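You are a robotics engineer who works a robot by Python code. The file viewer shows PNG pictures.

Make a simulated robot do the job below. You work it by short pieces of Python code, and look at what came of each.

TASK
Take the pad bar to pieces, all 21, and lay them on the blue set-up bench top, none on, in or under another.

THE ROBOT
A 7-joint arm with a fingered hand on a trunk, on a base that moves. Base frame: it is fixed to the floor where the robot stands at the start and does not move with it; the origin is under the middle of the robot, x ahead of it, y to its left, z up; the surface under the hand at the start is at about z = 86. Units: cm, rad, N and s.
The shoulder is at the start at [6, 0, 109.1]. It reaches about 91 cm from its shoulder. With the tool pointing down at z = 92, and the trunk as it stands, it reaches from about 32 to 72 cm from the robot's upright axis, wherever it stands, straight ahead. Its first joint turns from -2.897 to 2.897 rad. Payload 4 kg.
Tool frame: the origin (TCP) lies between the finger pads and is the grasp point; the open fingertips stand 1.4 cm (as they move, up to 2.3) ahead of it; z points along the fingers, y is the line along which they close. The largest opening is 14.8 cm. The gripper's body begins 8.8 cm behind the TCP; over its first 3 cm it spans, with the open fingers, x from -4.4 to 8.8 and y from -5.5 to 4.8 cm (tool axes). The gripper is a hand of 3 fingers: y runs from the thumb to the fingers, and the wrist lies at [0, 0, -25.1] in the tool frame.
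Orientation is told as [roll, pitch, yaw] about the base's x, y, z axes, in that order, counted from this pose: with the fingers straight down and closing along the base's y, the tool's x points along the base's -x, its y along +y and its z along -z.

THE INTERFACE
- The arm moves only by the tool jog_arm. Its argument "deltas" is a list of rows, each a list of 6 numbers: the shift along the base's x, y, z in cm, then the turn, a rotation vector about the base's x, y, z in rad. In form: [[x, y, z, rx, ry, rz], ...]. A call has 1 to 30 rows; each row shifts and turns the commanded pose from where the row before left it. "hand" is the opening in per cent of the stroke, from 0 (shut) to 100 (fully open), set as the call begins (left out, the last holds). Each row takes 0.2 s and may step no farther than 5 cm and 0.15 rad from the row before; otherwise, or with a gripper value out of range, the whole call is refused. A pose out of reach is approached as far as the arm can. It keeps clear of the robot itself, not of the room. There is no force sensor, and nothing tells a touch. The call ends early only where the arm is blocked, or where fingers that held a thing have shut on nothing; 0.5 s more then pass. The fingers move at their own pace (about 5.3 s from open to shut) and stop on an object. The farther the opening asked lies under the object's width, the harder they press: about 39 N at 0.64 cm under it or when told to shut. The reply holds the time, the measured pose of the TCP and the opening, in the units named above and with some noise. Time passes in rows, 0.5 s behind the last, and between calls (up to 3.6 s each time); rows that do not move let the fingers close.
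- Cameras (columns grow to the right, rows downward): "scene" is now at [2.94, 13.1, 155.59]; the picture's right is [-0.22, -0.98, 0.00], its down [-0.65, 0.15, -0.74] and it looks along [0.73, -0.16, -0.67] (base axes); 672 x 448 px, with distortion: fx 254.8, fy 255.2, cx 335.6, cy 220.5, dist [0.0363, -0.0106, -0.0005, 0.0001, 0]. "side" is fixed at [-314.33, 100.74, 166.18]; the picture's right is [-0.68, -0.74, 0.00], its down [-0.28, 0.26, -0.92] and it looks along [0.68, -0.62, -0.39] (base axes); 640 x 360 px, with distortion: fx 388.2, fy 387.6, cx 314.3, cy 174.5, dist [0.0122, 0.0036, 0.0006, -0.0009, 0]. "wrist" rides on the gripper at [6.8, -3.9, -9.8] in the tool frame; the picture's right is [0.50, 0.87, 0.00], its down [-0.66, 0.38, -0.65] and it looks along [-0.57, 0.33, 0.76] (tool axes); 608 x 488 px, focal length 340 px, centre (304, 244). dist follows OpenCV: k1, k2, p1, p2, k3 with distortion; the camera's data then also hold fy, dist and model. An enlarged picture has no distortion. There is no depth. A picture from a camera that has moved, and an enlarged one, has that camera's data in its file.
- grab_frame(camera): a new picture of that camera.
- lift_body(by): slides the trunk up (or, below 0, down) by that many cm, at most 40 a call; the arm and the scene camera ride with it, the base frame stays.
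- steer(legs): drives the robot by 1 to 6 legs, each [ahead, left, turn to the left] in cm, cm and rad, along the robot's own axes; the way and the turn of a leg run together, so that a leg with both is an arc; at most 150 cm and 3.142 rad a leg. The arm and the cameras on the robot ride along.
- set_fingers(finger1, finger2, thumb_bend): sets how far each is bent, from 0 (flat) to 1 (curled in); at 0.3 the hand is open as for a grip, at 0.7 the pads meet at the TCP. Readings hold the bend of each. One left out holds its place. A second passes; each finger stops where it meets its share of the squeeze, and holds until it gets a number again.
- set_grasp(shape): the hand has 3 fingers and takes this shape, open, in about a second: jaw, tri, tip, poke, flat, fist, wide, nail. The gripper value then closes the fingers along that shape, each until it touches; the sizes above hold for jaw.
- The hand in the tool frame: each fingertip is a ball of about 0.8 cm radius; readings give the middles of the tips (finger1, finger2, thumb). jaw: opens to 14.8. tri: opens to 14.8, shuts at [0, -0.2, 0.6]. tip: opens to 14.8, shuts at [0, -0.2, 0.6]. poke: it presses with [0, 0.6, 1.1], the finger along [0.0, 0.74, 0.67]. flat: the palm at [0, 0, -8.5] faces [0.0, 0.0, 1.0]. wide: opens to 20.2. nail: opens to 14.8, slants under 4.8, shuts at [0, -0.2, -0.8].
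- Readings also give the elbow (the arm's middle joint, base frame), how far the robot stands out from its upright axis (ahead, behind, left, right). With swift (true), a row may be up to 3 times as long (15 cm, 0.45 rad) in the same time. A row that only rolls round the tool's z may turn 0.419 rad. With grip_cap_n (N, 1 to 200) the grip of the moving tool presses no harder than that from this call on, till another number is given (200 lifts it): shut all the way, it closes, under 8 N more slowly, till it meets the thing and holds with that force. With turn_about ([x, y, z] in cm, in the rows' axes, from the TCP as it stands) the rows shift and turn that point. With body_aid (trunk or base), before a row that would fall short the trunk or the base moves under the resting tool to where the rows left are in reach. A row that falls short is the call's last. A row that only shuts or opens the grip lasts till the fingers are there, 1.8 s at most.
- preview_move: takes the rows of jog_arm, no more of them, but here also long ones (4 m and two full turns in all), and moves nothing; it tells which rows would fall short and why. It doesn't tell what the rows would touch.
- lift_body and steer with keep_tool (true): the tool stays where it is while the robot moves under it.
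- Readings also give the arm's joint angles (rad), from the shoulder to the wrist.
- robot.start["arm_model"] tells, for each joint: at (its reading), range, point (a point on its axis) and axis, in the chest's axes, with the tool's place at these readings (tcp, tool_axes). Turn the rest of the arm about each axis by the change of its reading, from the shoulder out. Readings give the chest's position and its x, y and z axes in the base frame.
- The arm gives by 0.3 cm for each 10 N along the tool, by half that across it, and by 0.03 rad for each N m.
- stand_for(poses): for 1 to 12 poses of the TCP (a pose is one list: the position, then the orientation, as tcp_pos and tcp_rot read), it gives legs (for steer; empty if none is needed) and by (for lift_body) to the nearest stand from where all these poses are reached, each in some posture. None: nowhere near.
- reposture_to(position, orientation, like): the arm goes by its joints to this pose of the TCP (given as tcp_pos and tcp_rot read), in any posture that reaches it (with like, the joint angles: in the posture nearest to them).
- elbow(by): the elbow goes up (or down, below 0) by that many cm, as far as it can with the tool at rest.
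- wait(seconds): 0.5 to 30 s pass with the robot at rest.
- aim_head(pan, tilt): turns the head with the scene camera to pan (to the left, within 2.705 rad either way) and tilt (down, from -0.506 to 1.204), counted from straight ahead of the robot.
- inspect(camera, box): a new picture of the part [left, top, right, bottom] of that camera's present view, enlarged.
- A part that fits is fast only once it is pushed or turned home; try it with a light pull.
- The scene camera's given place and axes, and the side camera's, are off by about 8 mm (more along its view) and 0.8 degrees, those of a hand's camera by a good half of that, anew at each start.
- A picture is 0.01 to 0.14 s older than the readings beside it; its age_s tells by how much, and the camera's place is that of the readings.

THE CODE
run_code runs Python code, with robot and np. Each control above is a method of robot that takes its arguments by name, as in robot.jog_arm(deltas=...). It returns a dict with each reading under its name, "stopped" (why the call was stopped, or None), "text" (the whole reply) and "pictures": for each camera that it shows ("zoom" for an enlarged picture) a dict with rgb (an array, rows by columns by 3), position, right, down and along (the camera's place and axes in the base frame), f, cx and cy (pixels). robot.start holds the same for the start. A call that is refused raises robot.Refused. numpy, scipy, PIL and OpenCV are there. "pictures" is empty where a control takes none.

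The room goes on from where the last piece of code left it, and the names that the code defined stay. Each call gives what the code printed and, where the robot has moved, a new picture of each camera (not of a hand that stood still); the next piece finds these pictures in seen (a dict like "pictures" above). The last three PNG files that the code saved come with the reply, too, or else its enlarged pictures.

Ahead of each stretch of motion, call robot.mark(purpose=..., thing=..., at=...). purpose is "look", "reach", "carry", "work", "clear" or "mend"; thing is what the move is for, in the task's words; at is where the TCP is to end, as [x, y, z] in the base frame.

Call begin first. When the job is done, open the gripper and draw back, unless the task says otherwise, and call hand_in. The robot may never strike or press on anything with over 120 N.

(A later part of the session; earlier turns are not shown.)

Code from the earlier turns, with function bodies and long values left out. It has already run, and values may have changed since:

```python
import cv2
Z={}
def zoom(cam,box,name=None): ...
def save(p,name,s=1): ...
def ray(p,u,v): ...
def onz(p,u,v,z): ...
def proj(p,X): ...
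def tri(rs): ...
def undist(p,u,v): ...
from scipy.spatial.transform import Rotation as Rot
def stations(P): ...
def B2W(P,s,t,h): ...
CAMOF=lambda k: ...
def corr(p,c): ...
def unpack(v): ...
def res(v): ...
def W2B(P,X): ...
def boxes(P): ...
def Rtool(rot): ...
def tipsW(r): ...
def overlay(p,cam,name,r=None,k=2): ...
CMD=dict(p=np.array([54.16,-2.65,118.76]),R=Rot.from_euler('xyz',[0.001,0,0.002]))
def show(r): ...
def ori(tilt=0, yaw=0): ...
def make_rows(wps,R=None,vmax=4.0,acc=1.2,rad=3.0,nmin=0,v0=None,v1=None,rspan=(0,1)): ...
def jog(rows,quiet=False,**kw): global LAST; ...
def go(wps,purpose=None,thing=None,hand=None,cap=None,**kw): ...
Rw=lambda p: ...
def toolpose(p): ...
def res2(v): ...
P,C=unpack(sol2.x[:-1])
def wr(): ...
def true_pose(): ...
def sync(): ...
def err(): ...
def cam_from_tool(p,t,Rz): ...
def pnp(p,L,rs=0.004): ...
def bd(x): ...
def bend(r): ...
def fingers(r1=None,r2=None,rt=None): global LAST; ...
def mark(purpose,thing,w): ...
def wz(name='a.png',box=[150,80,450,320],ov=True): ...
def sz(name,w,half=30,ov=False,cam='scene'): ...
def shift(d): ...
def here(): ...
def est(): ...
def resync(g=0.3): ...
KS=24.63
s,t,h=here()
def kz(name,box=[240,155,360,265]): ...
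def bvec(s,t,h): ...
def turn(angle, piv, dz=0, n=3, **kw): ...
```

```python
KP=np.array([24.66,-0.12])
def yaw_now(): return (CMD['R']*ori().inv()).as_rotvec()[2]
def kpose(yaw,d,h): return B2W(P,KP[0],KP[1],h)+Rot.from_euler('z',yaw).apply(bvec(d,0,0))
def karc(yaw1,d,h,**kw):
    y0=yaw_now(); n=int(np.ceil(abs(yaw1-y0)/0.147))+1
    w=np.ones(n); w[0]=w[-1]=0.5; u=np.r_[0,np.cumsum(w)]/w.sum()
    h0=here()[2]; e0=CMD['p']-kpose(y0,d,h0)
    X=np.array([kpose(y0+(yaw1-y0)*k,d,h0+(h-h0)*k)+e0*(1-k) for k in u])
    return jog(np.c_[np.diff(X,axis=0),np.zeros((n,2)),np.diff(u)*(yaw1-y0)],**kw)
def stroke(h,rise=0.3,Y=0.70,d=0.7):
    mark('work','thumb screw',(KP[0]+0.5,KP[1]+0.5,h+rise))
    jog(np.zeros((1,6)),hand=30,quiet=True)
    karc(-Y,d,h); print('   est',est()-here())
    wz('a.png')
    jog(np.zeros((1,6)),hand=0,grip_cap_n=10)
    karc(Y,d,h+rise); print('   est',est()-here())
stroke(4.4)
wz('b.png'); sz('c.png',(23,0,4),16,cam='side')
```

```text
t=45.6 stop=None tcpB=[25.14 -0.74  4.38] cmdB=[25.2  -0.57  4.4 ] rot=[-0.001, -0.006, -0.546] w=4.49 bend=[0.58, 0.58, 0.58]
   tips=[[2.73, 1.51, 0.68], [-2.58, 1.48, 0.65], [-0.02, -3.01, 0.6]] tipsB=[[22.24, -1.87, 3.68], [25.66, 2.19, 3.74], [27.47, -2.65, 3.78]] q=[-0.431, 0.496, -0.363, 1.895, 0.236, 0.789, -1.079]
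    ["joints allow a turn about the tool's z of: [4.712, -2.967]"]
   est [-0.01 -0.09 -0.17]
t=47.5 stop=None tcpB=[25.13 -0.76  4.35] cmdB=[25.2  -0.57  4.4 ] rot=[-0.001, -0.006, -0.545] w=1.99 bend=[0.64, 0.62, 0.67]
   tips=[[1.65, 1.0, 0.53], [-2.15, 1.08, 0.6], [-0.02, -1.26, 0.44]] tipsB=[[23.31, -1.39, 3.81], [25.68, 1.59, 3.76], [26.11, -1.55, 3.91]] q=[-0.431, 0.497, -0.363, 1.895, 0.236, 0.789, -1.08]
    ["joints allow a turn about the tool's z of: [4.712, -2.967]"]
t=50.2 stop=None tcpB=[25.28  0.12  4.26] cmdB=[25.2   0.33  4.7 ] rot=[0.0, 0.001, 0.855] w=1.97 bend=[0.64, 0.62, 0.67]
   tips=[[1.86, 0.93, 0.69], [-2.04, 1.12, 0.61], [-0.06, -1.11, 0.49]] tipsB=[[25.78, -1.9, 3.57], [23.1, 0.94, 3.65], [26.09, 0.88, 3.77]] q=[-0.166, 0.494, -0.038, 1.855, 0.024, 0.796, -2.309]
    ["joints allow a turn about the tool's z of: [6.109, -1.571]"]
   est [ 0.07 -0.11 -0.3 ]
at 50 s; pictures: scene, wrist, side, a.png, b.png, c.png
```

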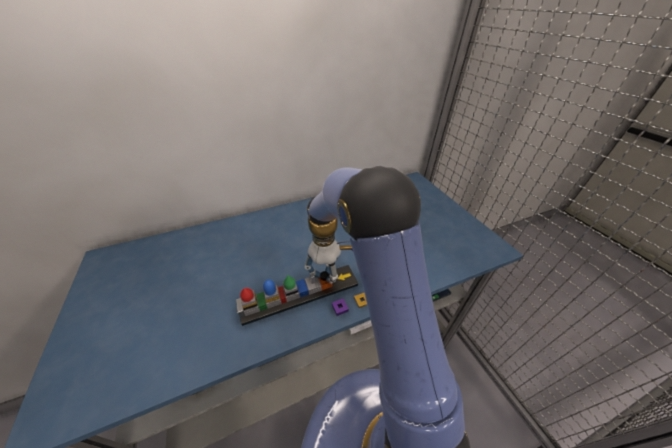

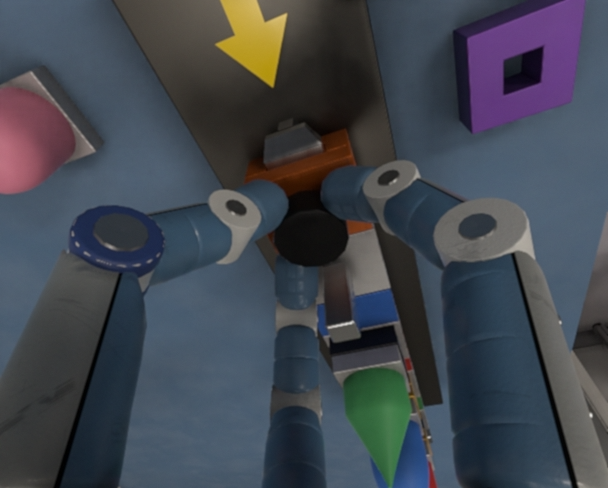

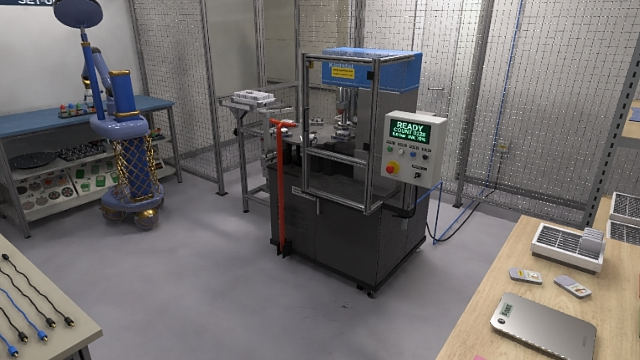

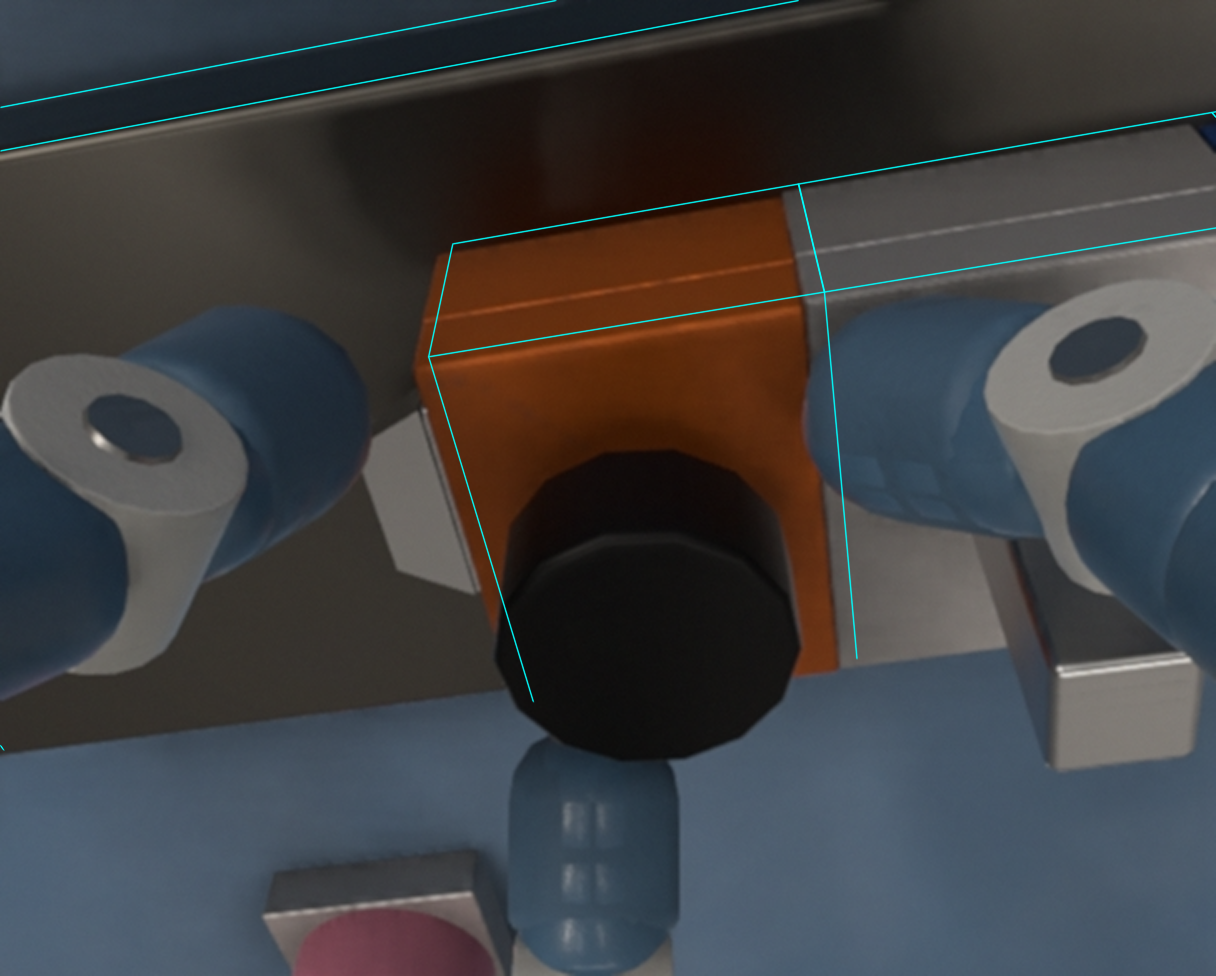

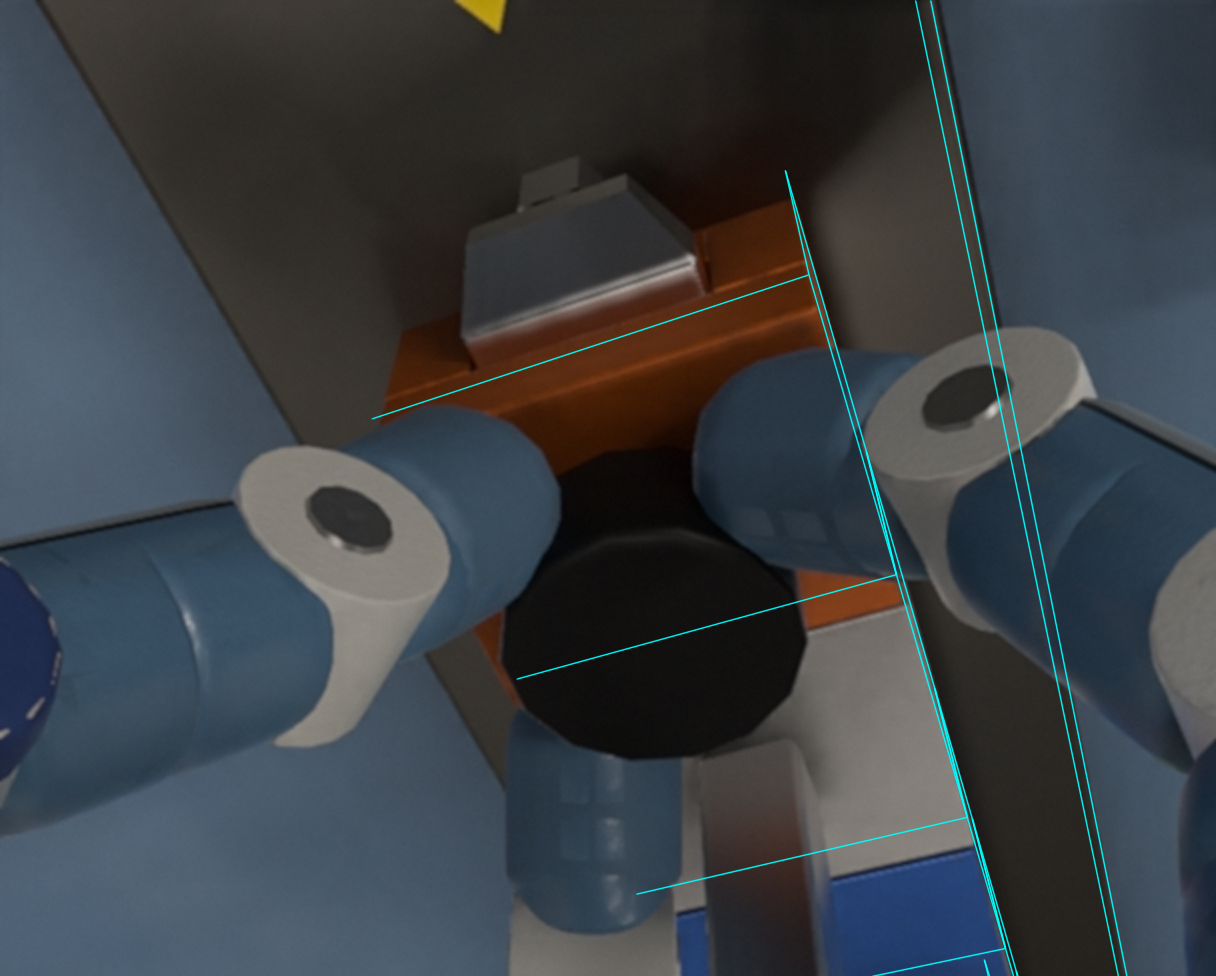

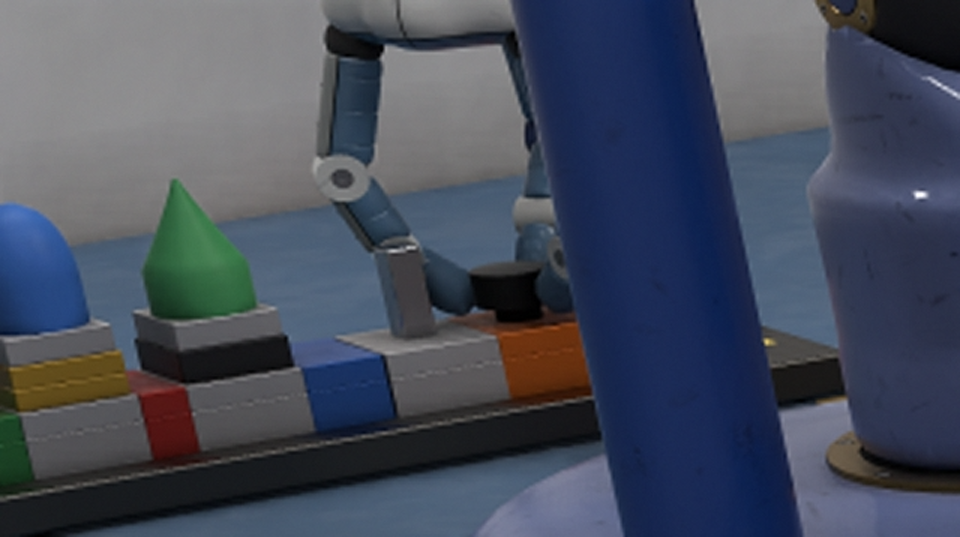

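```python
KH=[]
def knob_h(name='c.png'):
    sz(name,(23,0,4),16,cam='side'); p=Z['dl']; g=p['rgb'].astype(float).mean(2)
    col=g[:,328:336].mean(1); v=next(i for i in range(120,200) if col[i]<0.5*(col[130:150].mean()+45))
    KH.append(p['rgb'][130:240,270:400].copy()); print('knob top row',v,np.round(col[v-4:v+5]))
    save(np.hstack(KH[-4:]),name,2.5)
knob_h()
stroke(4.5,rise=0.35)
wz('b.png'); knob_h()
```

```text
knob top row 178 [92. 83. 75. 71. 67. 64. 62. 63. 56.]
t=54.1 stop=None tcpB=[25.22 -0.69  4.45] cmdB=[25.2  -0.57  4.5 ] rot=[-0.001, -0.004, -0.552] w=4.48 bend=[0.58, 0.58, 0.58]
   tips=[[2.54, 1.52, 0.62], [-2.7, 1.47, 0.6], [-0.02, -2.98, 0.57]] tipsB=[[22.42, -1.65, 3.82], [25.84, 2.32, 3.86], [27.51, -2.6, 3.88]] q=[-0.429, 0.497, -0.365, 1.89, 0.236, 0.794, -1.08]
    ["joints allow a turn about the tool's z of: [4.712, -2.967]"]
   est [ 0.01 -0.04 -0.13]
t=56.1 stop=None tcpB=[25.23 -0.69  4.41] cmdB=[25.2  -0.57  4.5 ] rot=[-0.001, -0.005, -0.549] w=2.09 bend=[0.63, 0.63, 0.67]
   tips=[[1.88, 1.1, 0.46], [-1.9, 0.95, 0.64], [-0.05, -1.22, 0.5]] tipsB=[[23.18, -1.43, 3.94], [25.72, 1.37, 3.78], [26.2, -1.44, 3.91]] q=[-0.428, 0.497, -0.363, 1.89, 0.236, 0.792, -1.082]
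    ["joints allow a turn about the tool's z of: [4.712, -2.967]"]
t=58.8 stop=None tcpB=[25.15  0.2   4.59] cmdB=[25.2   0.33  4.85] rot=[-0.004, 0.0, 0.856] w=2.05 bend=[0.63, 0.63, 0.67]
   tips=[[1.88, 1.1, 0.46], [-1.9, 0.95, 0.64], [-0.05, -1.22, 0.5]] tipsB=[[25.54, -1.95, 4.12], [23.2, 1.03, 3.94], [26.05, 1.03, 4.09]] q=[-0.164, 0.489, -0.035, 1.855, 0.019, 0.794, -2.306]
    ["joints allow a turn about the tool's z of: [6.109, -1.571]"]
   est [ 0.16 -0.01 -0.43]
knob top row 177 [98. 89. 79. 70. 68. 65. 62. 61. 61.]
at 59 s; pictures: scene, wrist, side, a.png, b.png, c.png
```

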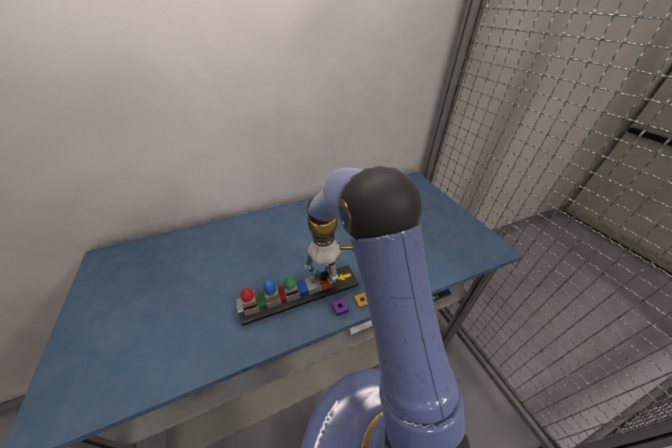

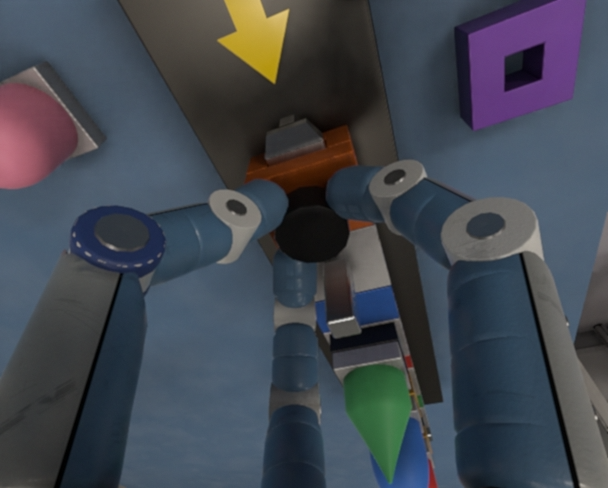

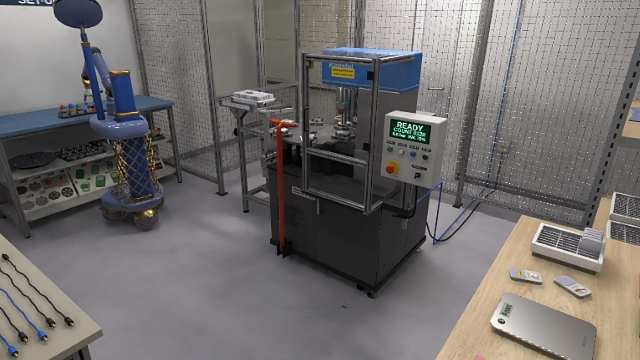

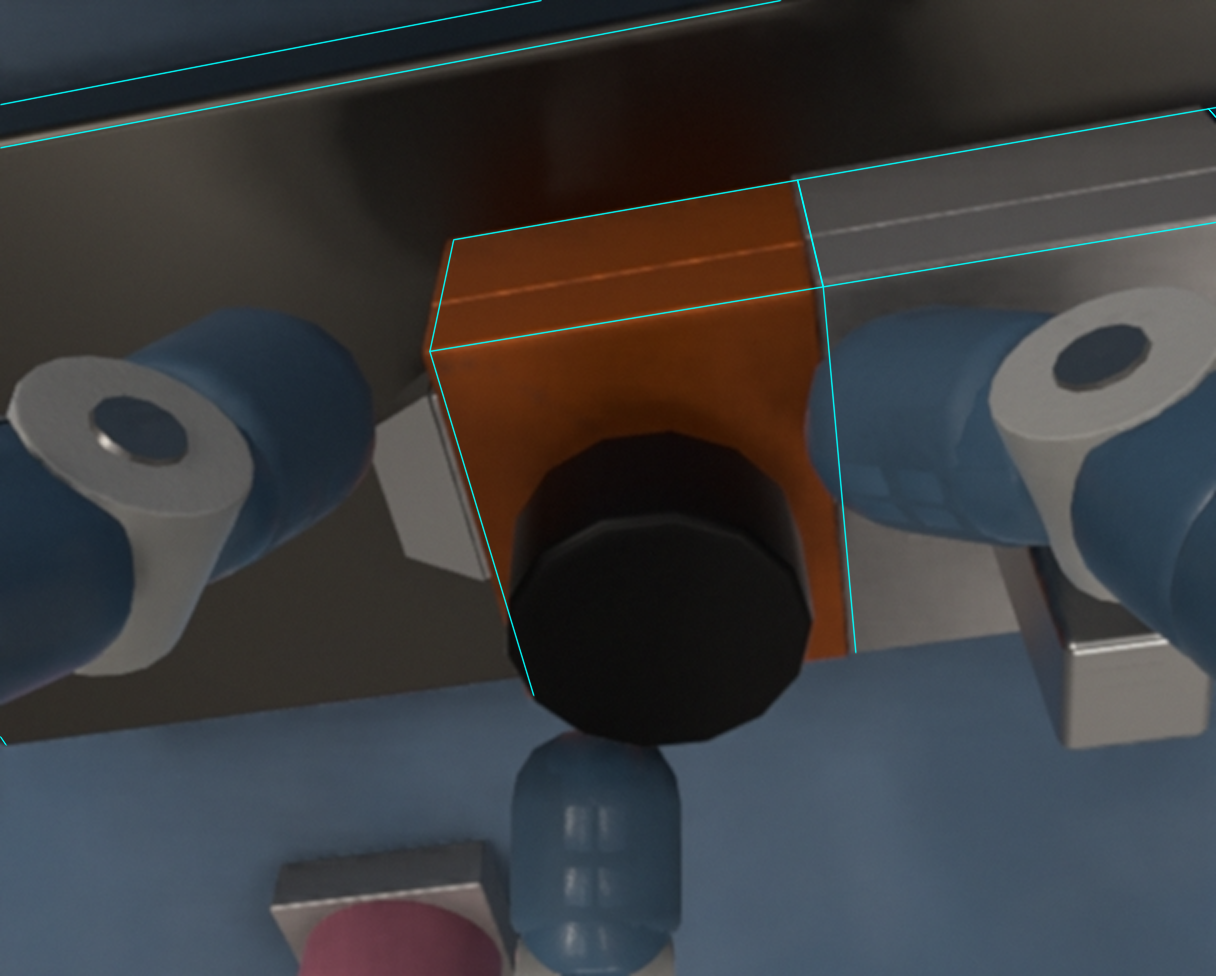

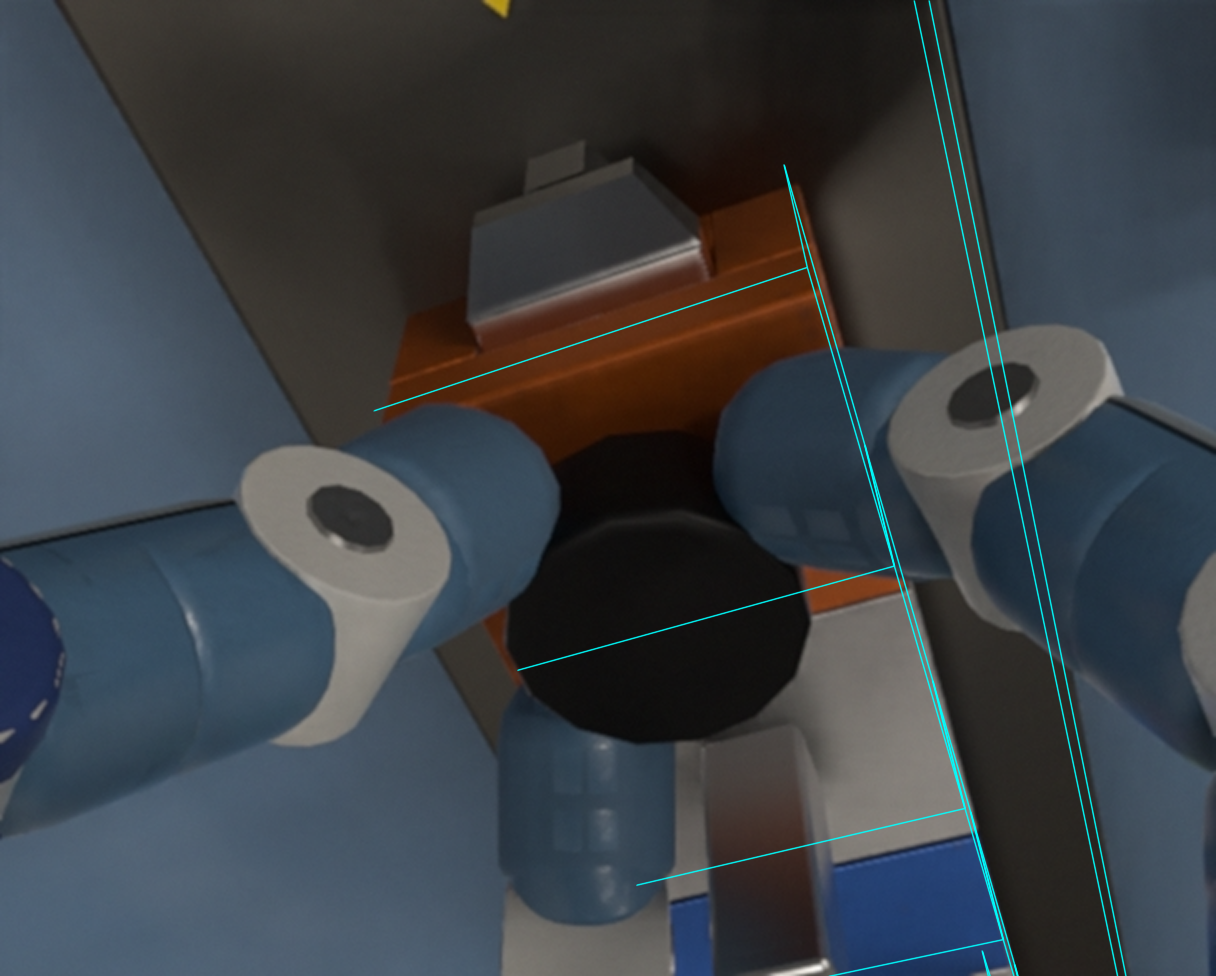

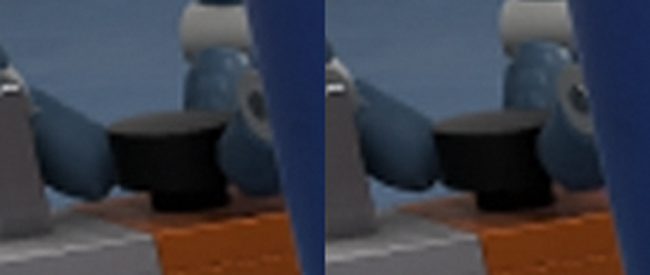

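```python
def knob_row():
    sz('c.png',(23,0,4),16,cam='side'); p=Z['dl']; g=p['rgb'].astype(float)[:,:,2]
    col=g[:,328:336].mean(1); th=0.72*col[125:140].mean(); v=next(i for i in range(140,200) if col[i]<th); v=v-(th-col[v])/(col[v-1]-col[v])
    KH.append(p['rgb'][130:240,270:400].copy()); save(np.clip((np.hstack(KH[-4:])/255.)**0.6*1.3,0,1)*255,'c.png',2.5); return v
def stroke(h,rise=0.3,Y=0.70,d=0.7):
    mark('work','thumb screw',(KP[0]+0.5,KP[1]+0.5,h+rise))
    jog(np.zeros((1,6)),hand=28,quiet=True)
    karc(-Y,d,h,quiet=True); e0=est()-here()
    wz('a.png')
    r=jog(np.zeros((1,6)),hand=0,grip_cap_n=10,quiet=True)
    r=karc(Y,d,h+rise,quiet=True); print(r['clock'],r['bend'],e0,est()-here())
v=knob_row(); print(v); NS=2
for i in range(2):
    stroke(4.5+0.04*i,rise=0.35); NS+=1; v2=knob_row(); print(NS,v2,v-v2)
    if v-v2>3: break
    v=v2
wz('b.png')
```

```text
175.1837623762376
67.8 [0.63, 0.63, 0.67] [-0.1  -0.12  0.  ] [ 0.11 -0.1  -0.34]
3 174.88705511811023 0.29670725812738397
75.9 [0.63, 0.63, 0.66] [-0.09  0.07  0.09] [-0.01  0.02 -0.29]
4 174.58305454545456 0.30400057265566716
at 76 s; pictures: scene, wrist, side, a.png, c.png, b.png
```

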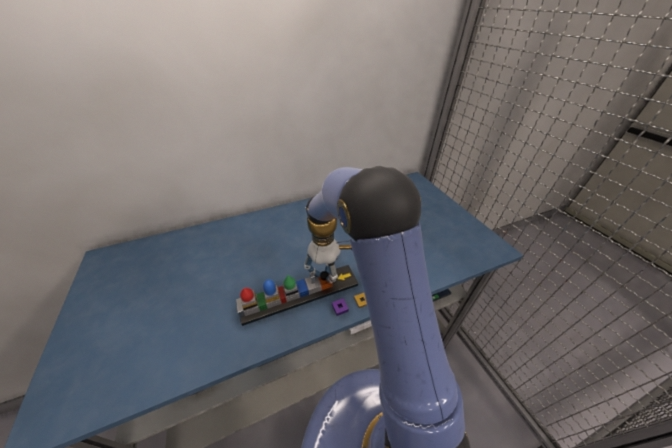

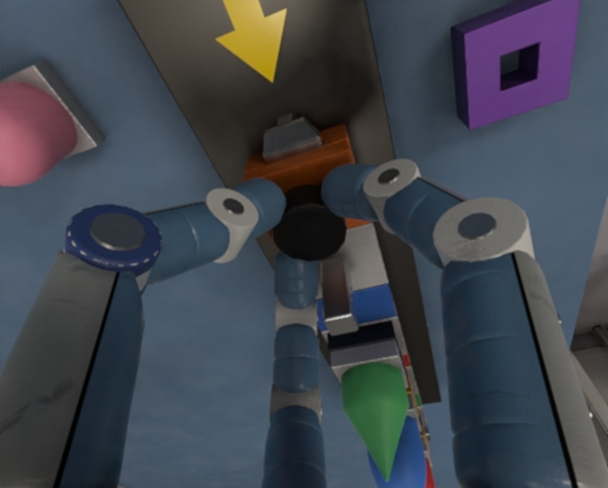

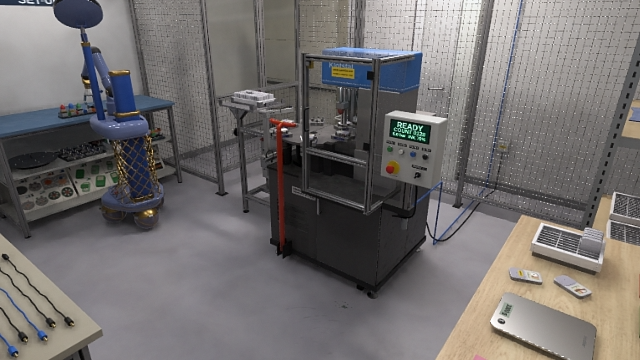

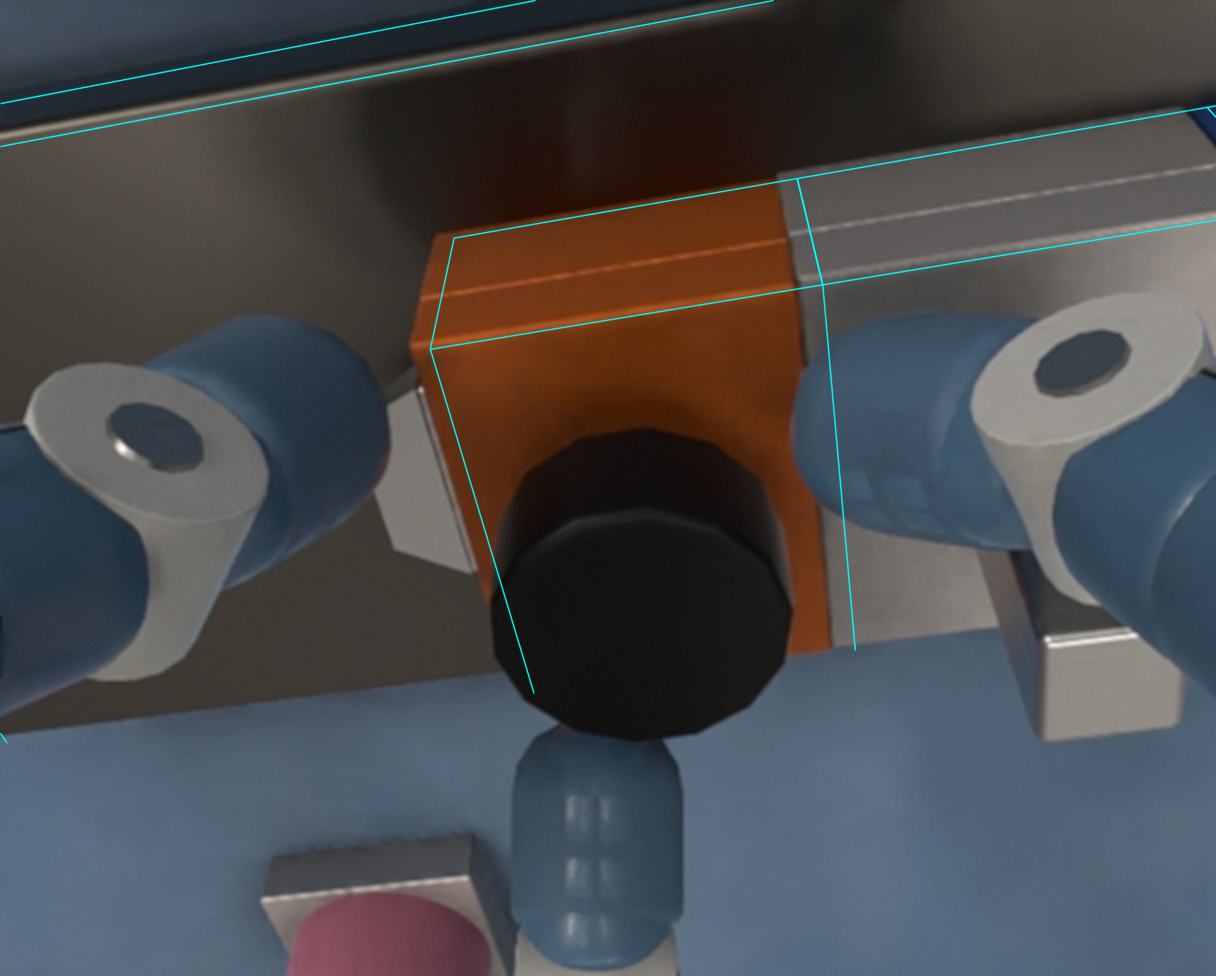

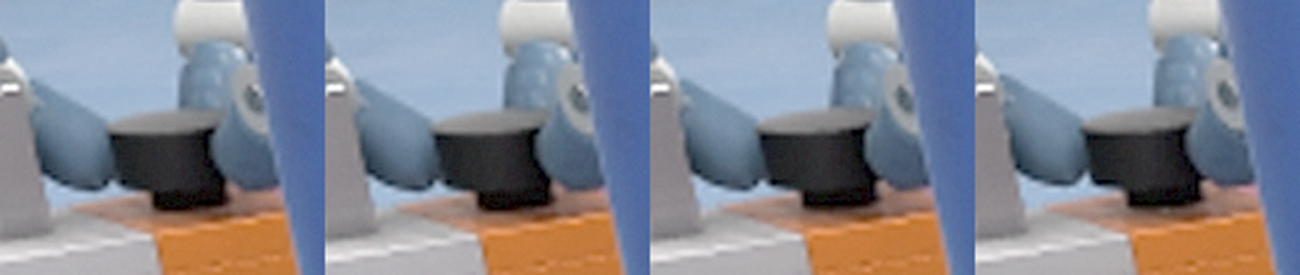

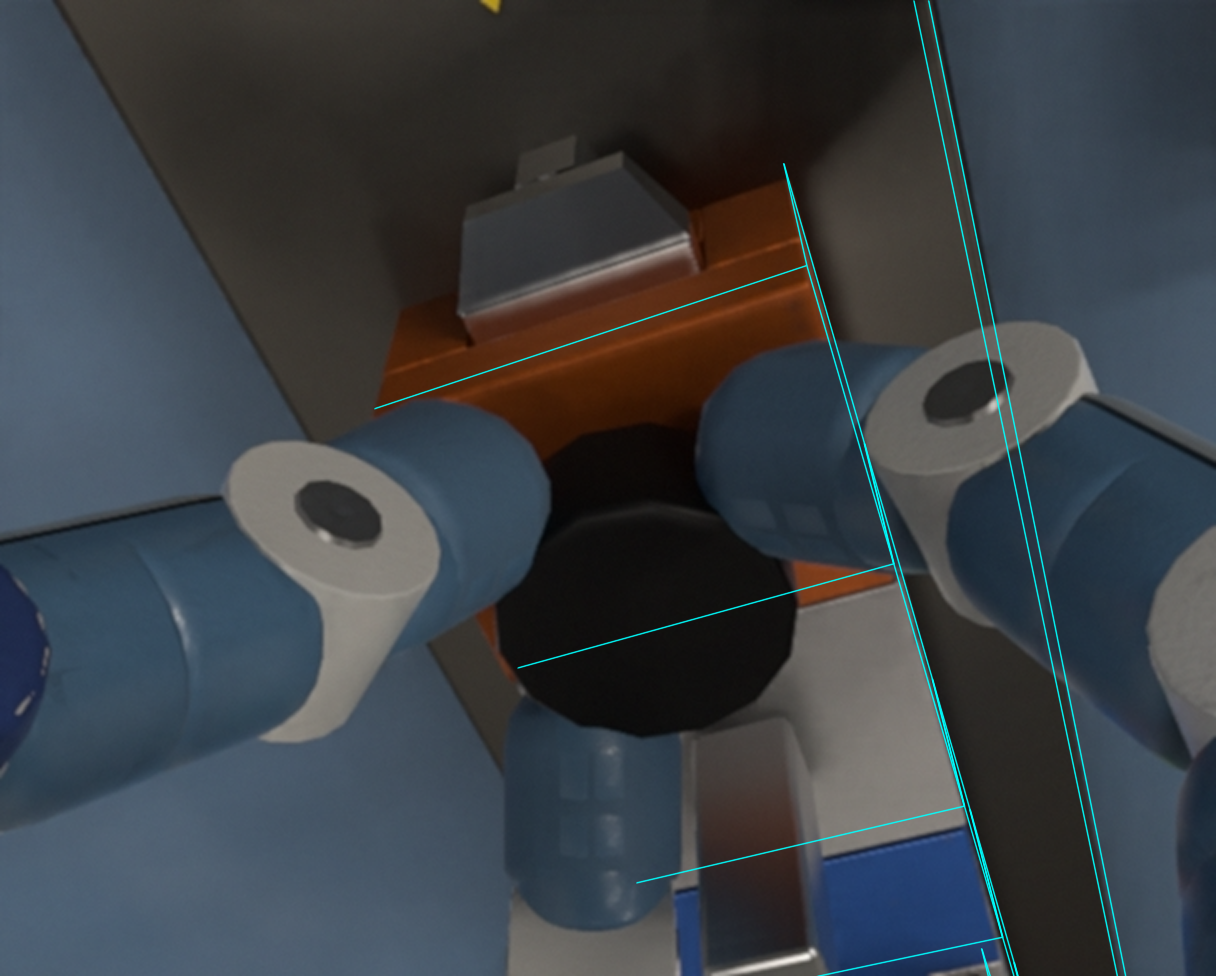

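```python
def enh(im,g=0.6,k=1.3): return np.clip((np.asarray(im)/255.)**g*k,0,1)*255
d=np.mean([zoom('side',[55,96,103,123])['rgb'].astype(float) for _ in range(3)],0)
save(enh(np.hstack([Z['d1']['rgb'][115:215,455:565],d[115:215,455:565]])),'a.png',6)
s_=np.mean([zoom('scene',[270,232,360,292])['rgb'].astype(float) for _ in range(3)],0)
save(enh(np.hstack([Z['s5']['rgb'][270:448,340:490],s_[270:448,340:490]])),'b.png',4)
k=np.mean([zoom('wrist',[255,178,365,266])['rgb'].astype(float) for _ in range(6)],0); g=k.mean(2)
m=np.median(g[200:400,200:400]); save(np.clip((cv2.GaussianBlur(g,(0,0),2)-m)*18+128,0,255),'c.png',1.5); K1=g
```

```text
at 76 s; pictures: a.png, b.png, c.png
```

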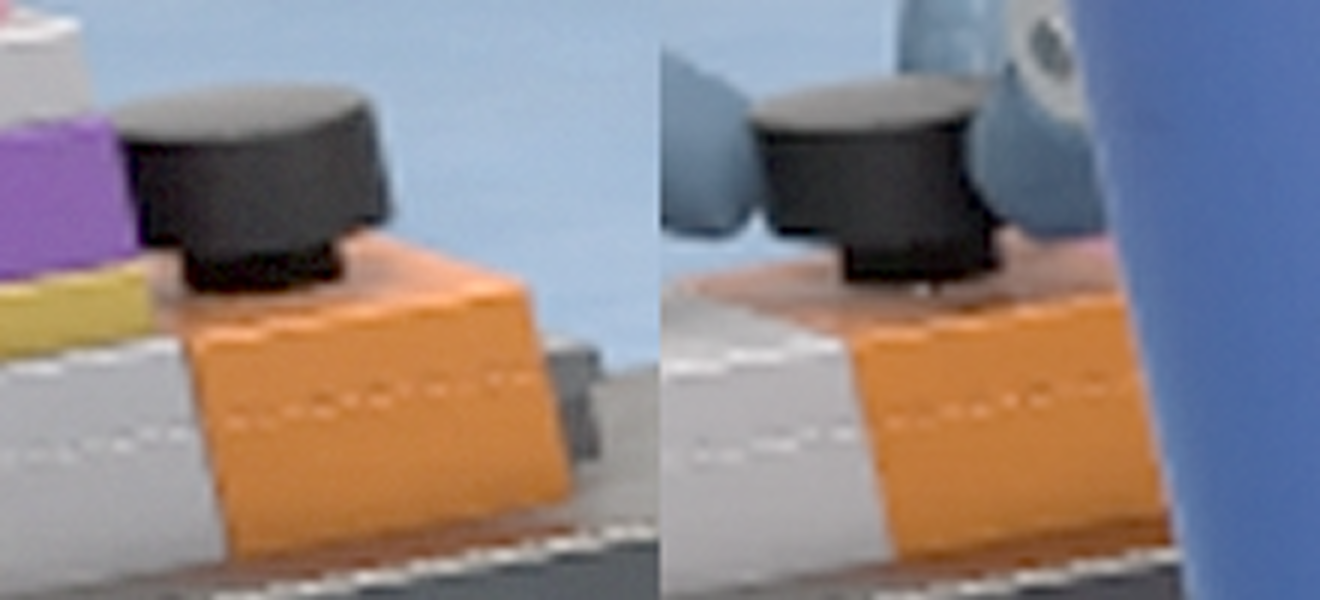

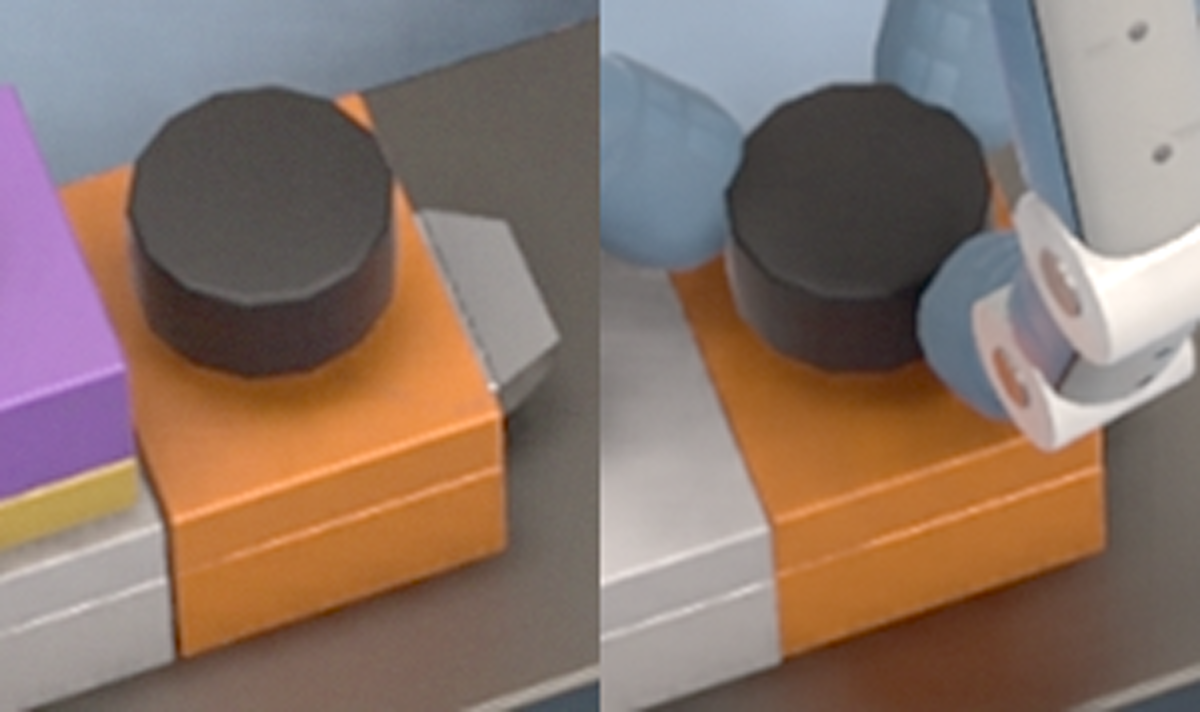

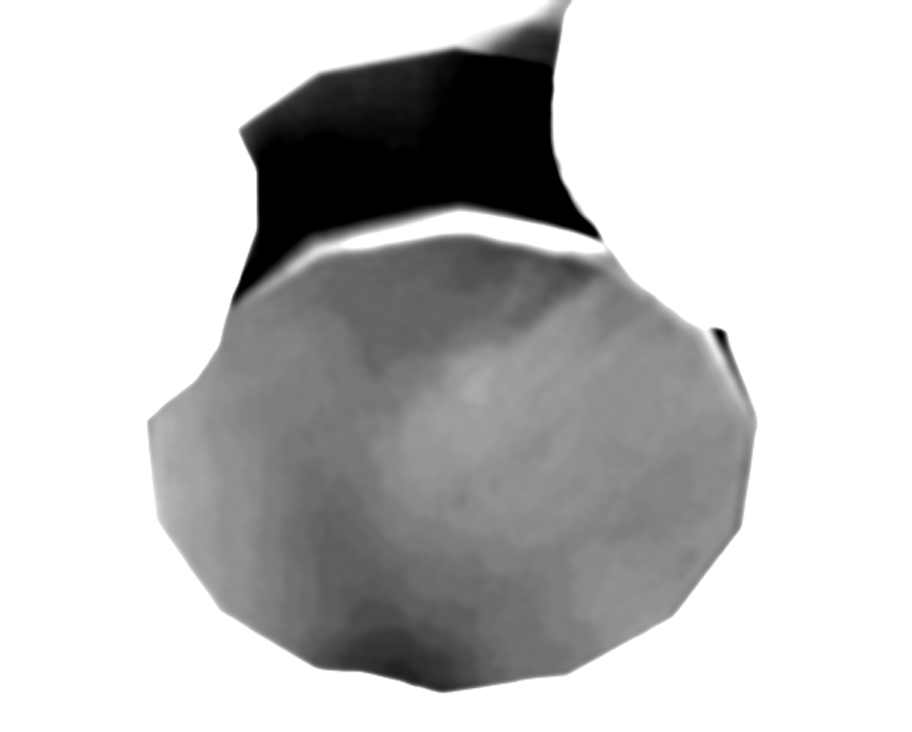

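```python
mark('work','thumb screw',(KP[0]+0.5,KP[1]+0.5,4.8))
r=jog(np.zeros((1,6)),hand=28)
d2=np.mean([zoom('side',[55,96,103,123])['rgb'].astype(float) for _ in range(3)],0)
save(enh(np.hstack([Z['d1']['rgb'][115:190,465:535],d[115:190,465:535],d2[115:190,465:535]])),'a.png',6)
for im in (Z['d1']['rgb'],d,d2):
    print(np.round(im[125:168,487:492,0].mean(1)).astype(int))
```

```text
t=77.2 stop=None tcpB=[25.05  0.16  4.87] cmdB=[25.2   0.33  4.89] rot=[-0.005, 0.0, 0.856] w=4.22 bend=[0.58, 0.59, 0.59]
   tips=[[2.6, 1.43, 0.63], [-2.6, 1.4, 0.58], [0.02, -2.81, 0.62]] tipsB=[[25.66, -2.74, 4.23], [22.3, 1.23, 4.28], [27.21, 1.97, 4.26]] q=[-0.173, 0.482, -0.042, 1.852, 0.021, 0.806, -2.304]
    ["joints allow a turn about the tool's z of: [6.109, -1.571]"]
[78 80 82 83 83 83 81 76 73 70 67 58 44 24 10 10 12 11 11 10 10 11 10 10 10 10 10  9  9  9  9  8  6  3  2  2  2  2 10 37 61 69 77]
[80 80 80 77 72 67 65 62 61 55 46 28 12  9 11 11 11 11 11 11 11 11 10 10 11 10 10 10 10  9  9  5  3  2  3  0  3 17 36 48 59 67 78]
[79 81 82 81 77 72 69 66 63 57 47 29 13  9 11 11 10 10 10 10 10 11 11 10 10 11 10  9 10  9  8  5  3  3  3  1  3 18 37 49 59 66 75]
at 77 s; pictures: scene, wrist, side, a.png
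```

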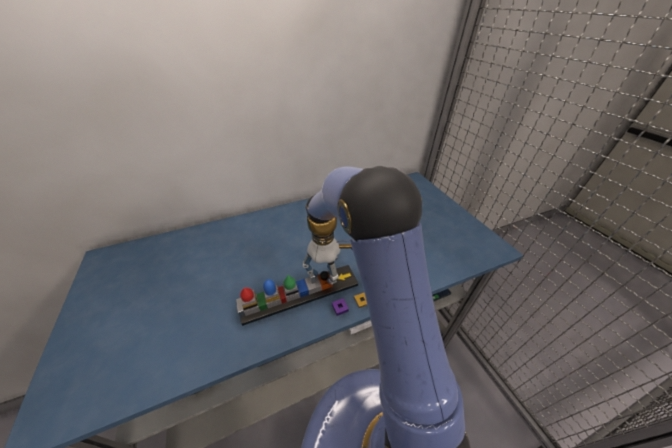

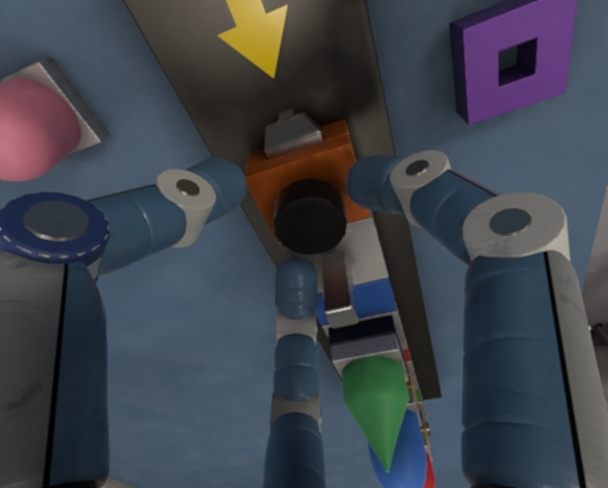

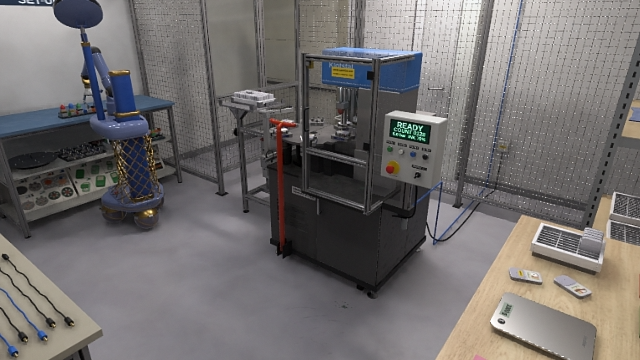

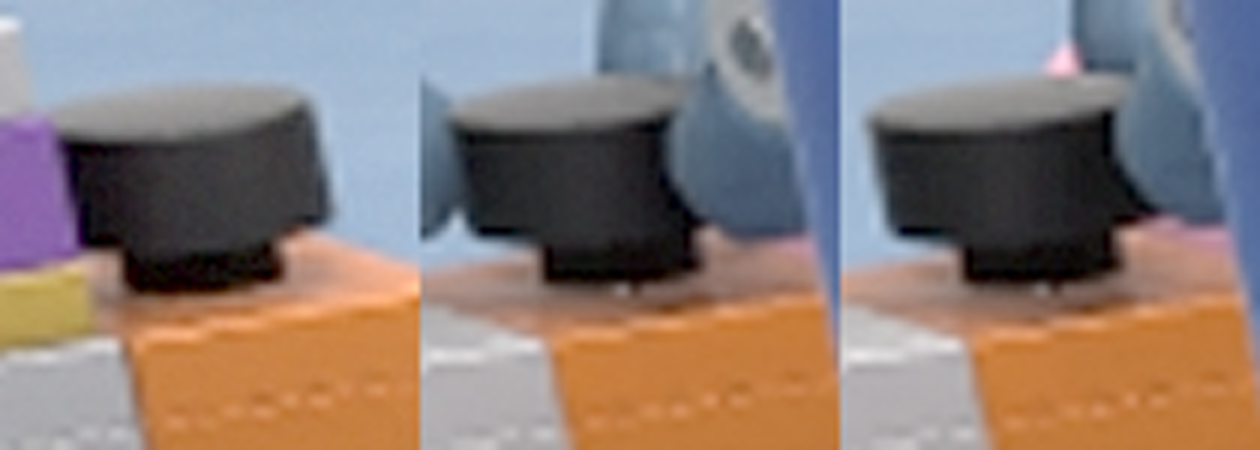

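```python
def krise(im=None):
    if im is None: im=np.mean([zoom('side',[55,96,103,123])['rgb'].astype(float) for _ in range(2)],0); KH2.append(im[105:190,465:535])
    col=np.asarray(im,float)[:,487:492,0].mean(1); v=next(i for i in range(110,168) if col[i]<35); return v-(35-col[v])/(col[v-1]-col[v])
KH2=[]; V0=krise(Z['d1']['rgb'])
def stroke(h,rise=0.3,Y=0.70,d=0.7,opened=False):
    mark('work','thumb screw',(KP[0]+0.5,KP[1]+0.5,h+rise))
    if not opened: jog(np.zeros((1,6)),hand=28,quiet=True)
    karc(-Y,d,h,quiet=True); e0=est()-here()
    r=jog(np.zeros((1,6)),hand=0,grip_cap_n=10,quiet=True)
    r=karc(Y,d,h+rise,quiet=True); print(r['clock'],r['bend'],e0,est()-here())
up=(V0-krise())/15.5; print(up)
for i in range(3):
    stroke(4.35+up,rise=0.35,opened=(i==0)); NS+=1; u2=(V0-krise())/15.5; print(NS,round(u2,3))
    free=u2-up>0.1; up=u2
    if free: break
wz('b.png',ov=False); save(enh(np.hstack(KH2[-4:])),'c.png',4)
```

```text
0.11452887925538709
84.1 [0.63, 0.63, 0.67] [ 0.09 -0.03  0.15] [-0.03 -0.03 -0.28]
5 0.141
92.8 [0.63, 0.63, 0.66] [-0.2   0.   -0.14] [ 0.12 -0.07 -0.25]
6 0.168
101.3 [0.63, 0.62, 0.67] [-0.04 -0.13  0.18] [ 0.02 -0.08 -0.21]
7 0.202
at 101 s; pictures: scene, wrist, side, b.png, c.png
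```

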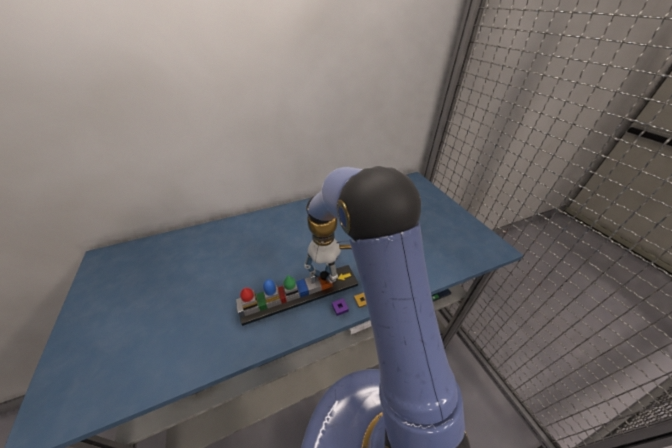

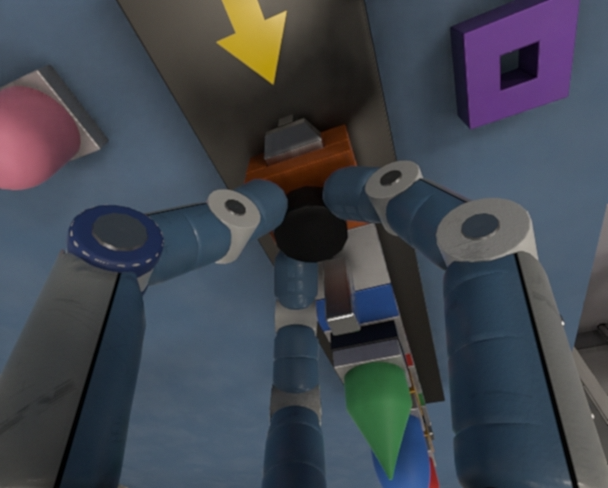

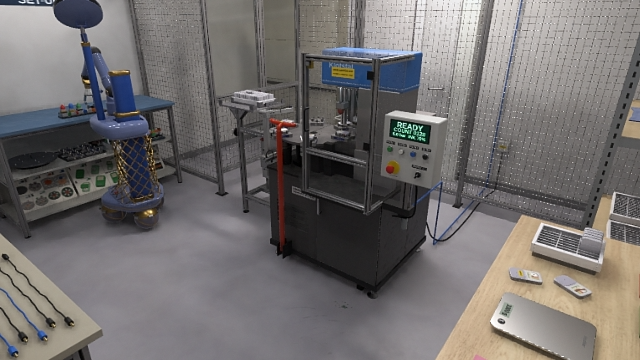

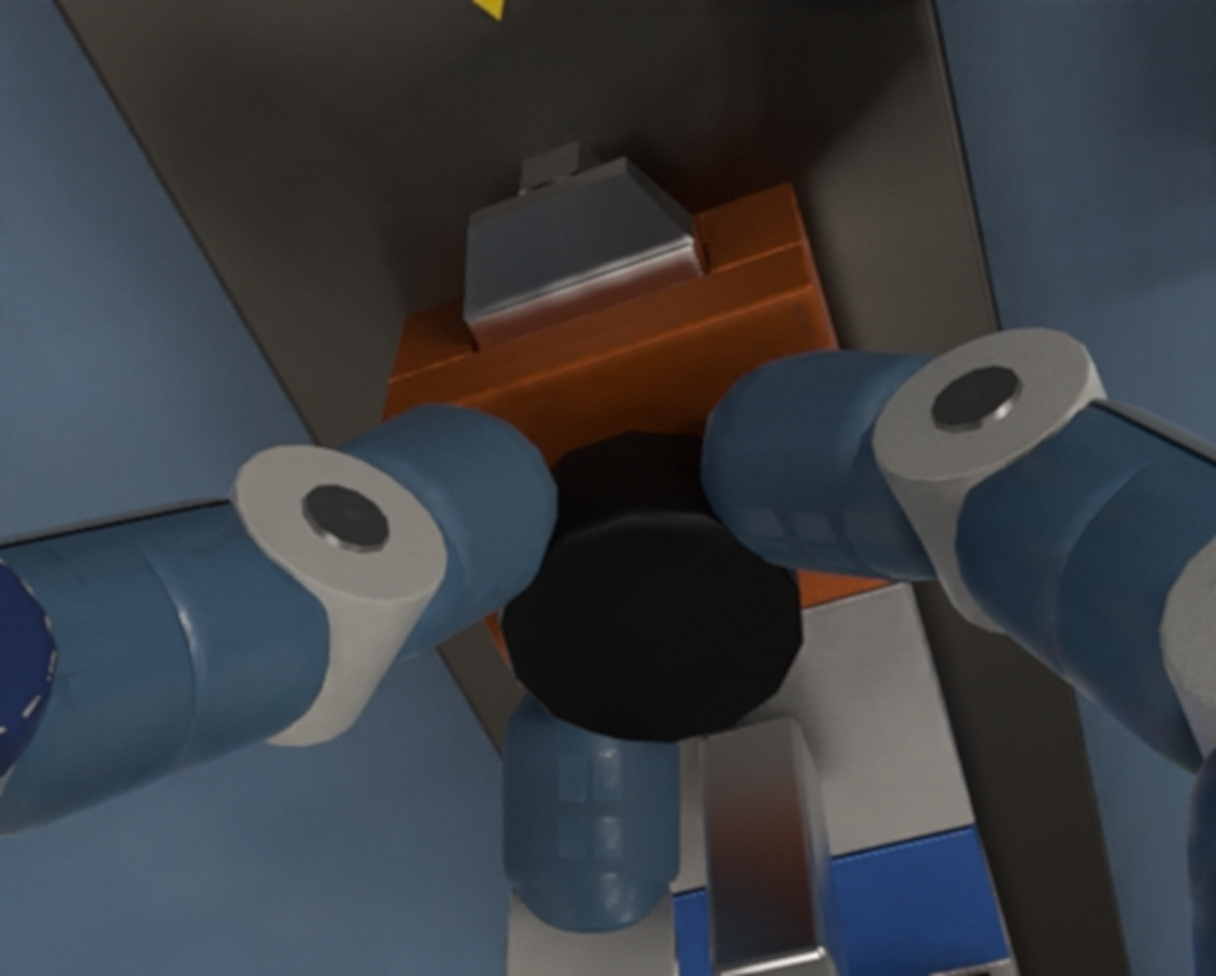

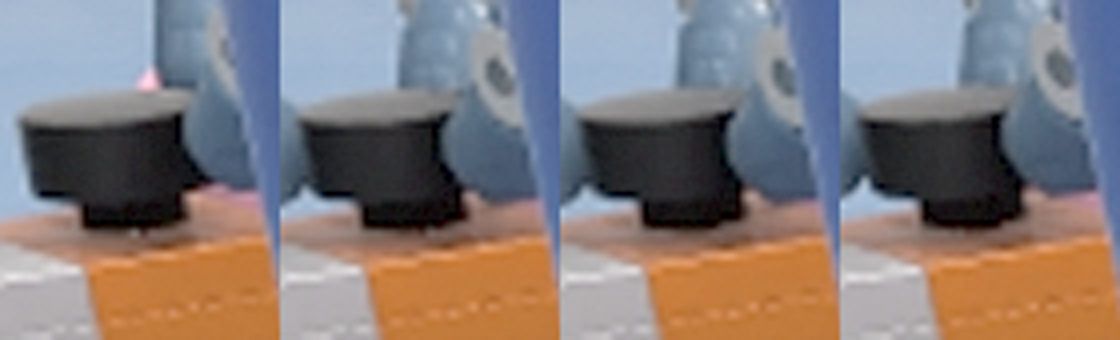

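```python
for i in range(5):
    stroke(4.35+up,rise=0.35); NS+=1; u2=(V0-krise())/15.5; print(NS,round(u2,3))
    free=u2-up>0.08; stall=u2-up<0.008; up=u2
    if free or stall: break
wz('b.png',ov=False); save(enh(np.hstack(KH2[-4:])),'c.png',4)
```

```text
110.0 [0.63, 0.63, 0.67] [-0.01 -0.14 -0.01] [-0.01  0.01 -0.26]
8 0.207
at 110 s; pictures: scene, wrist, side, b.png, c.png
```

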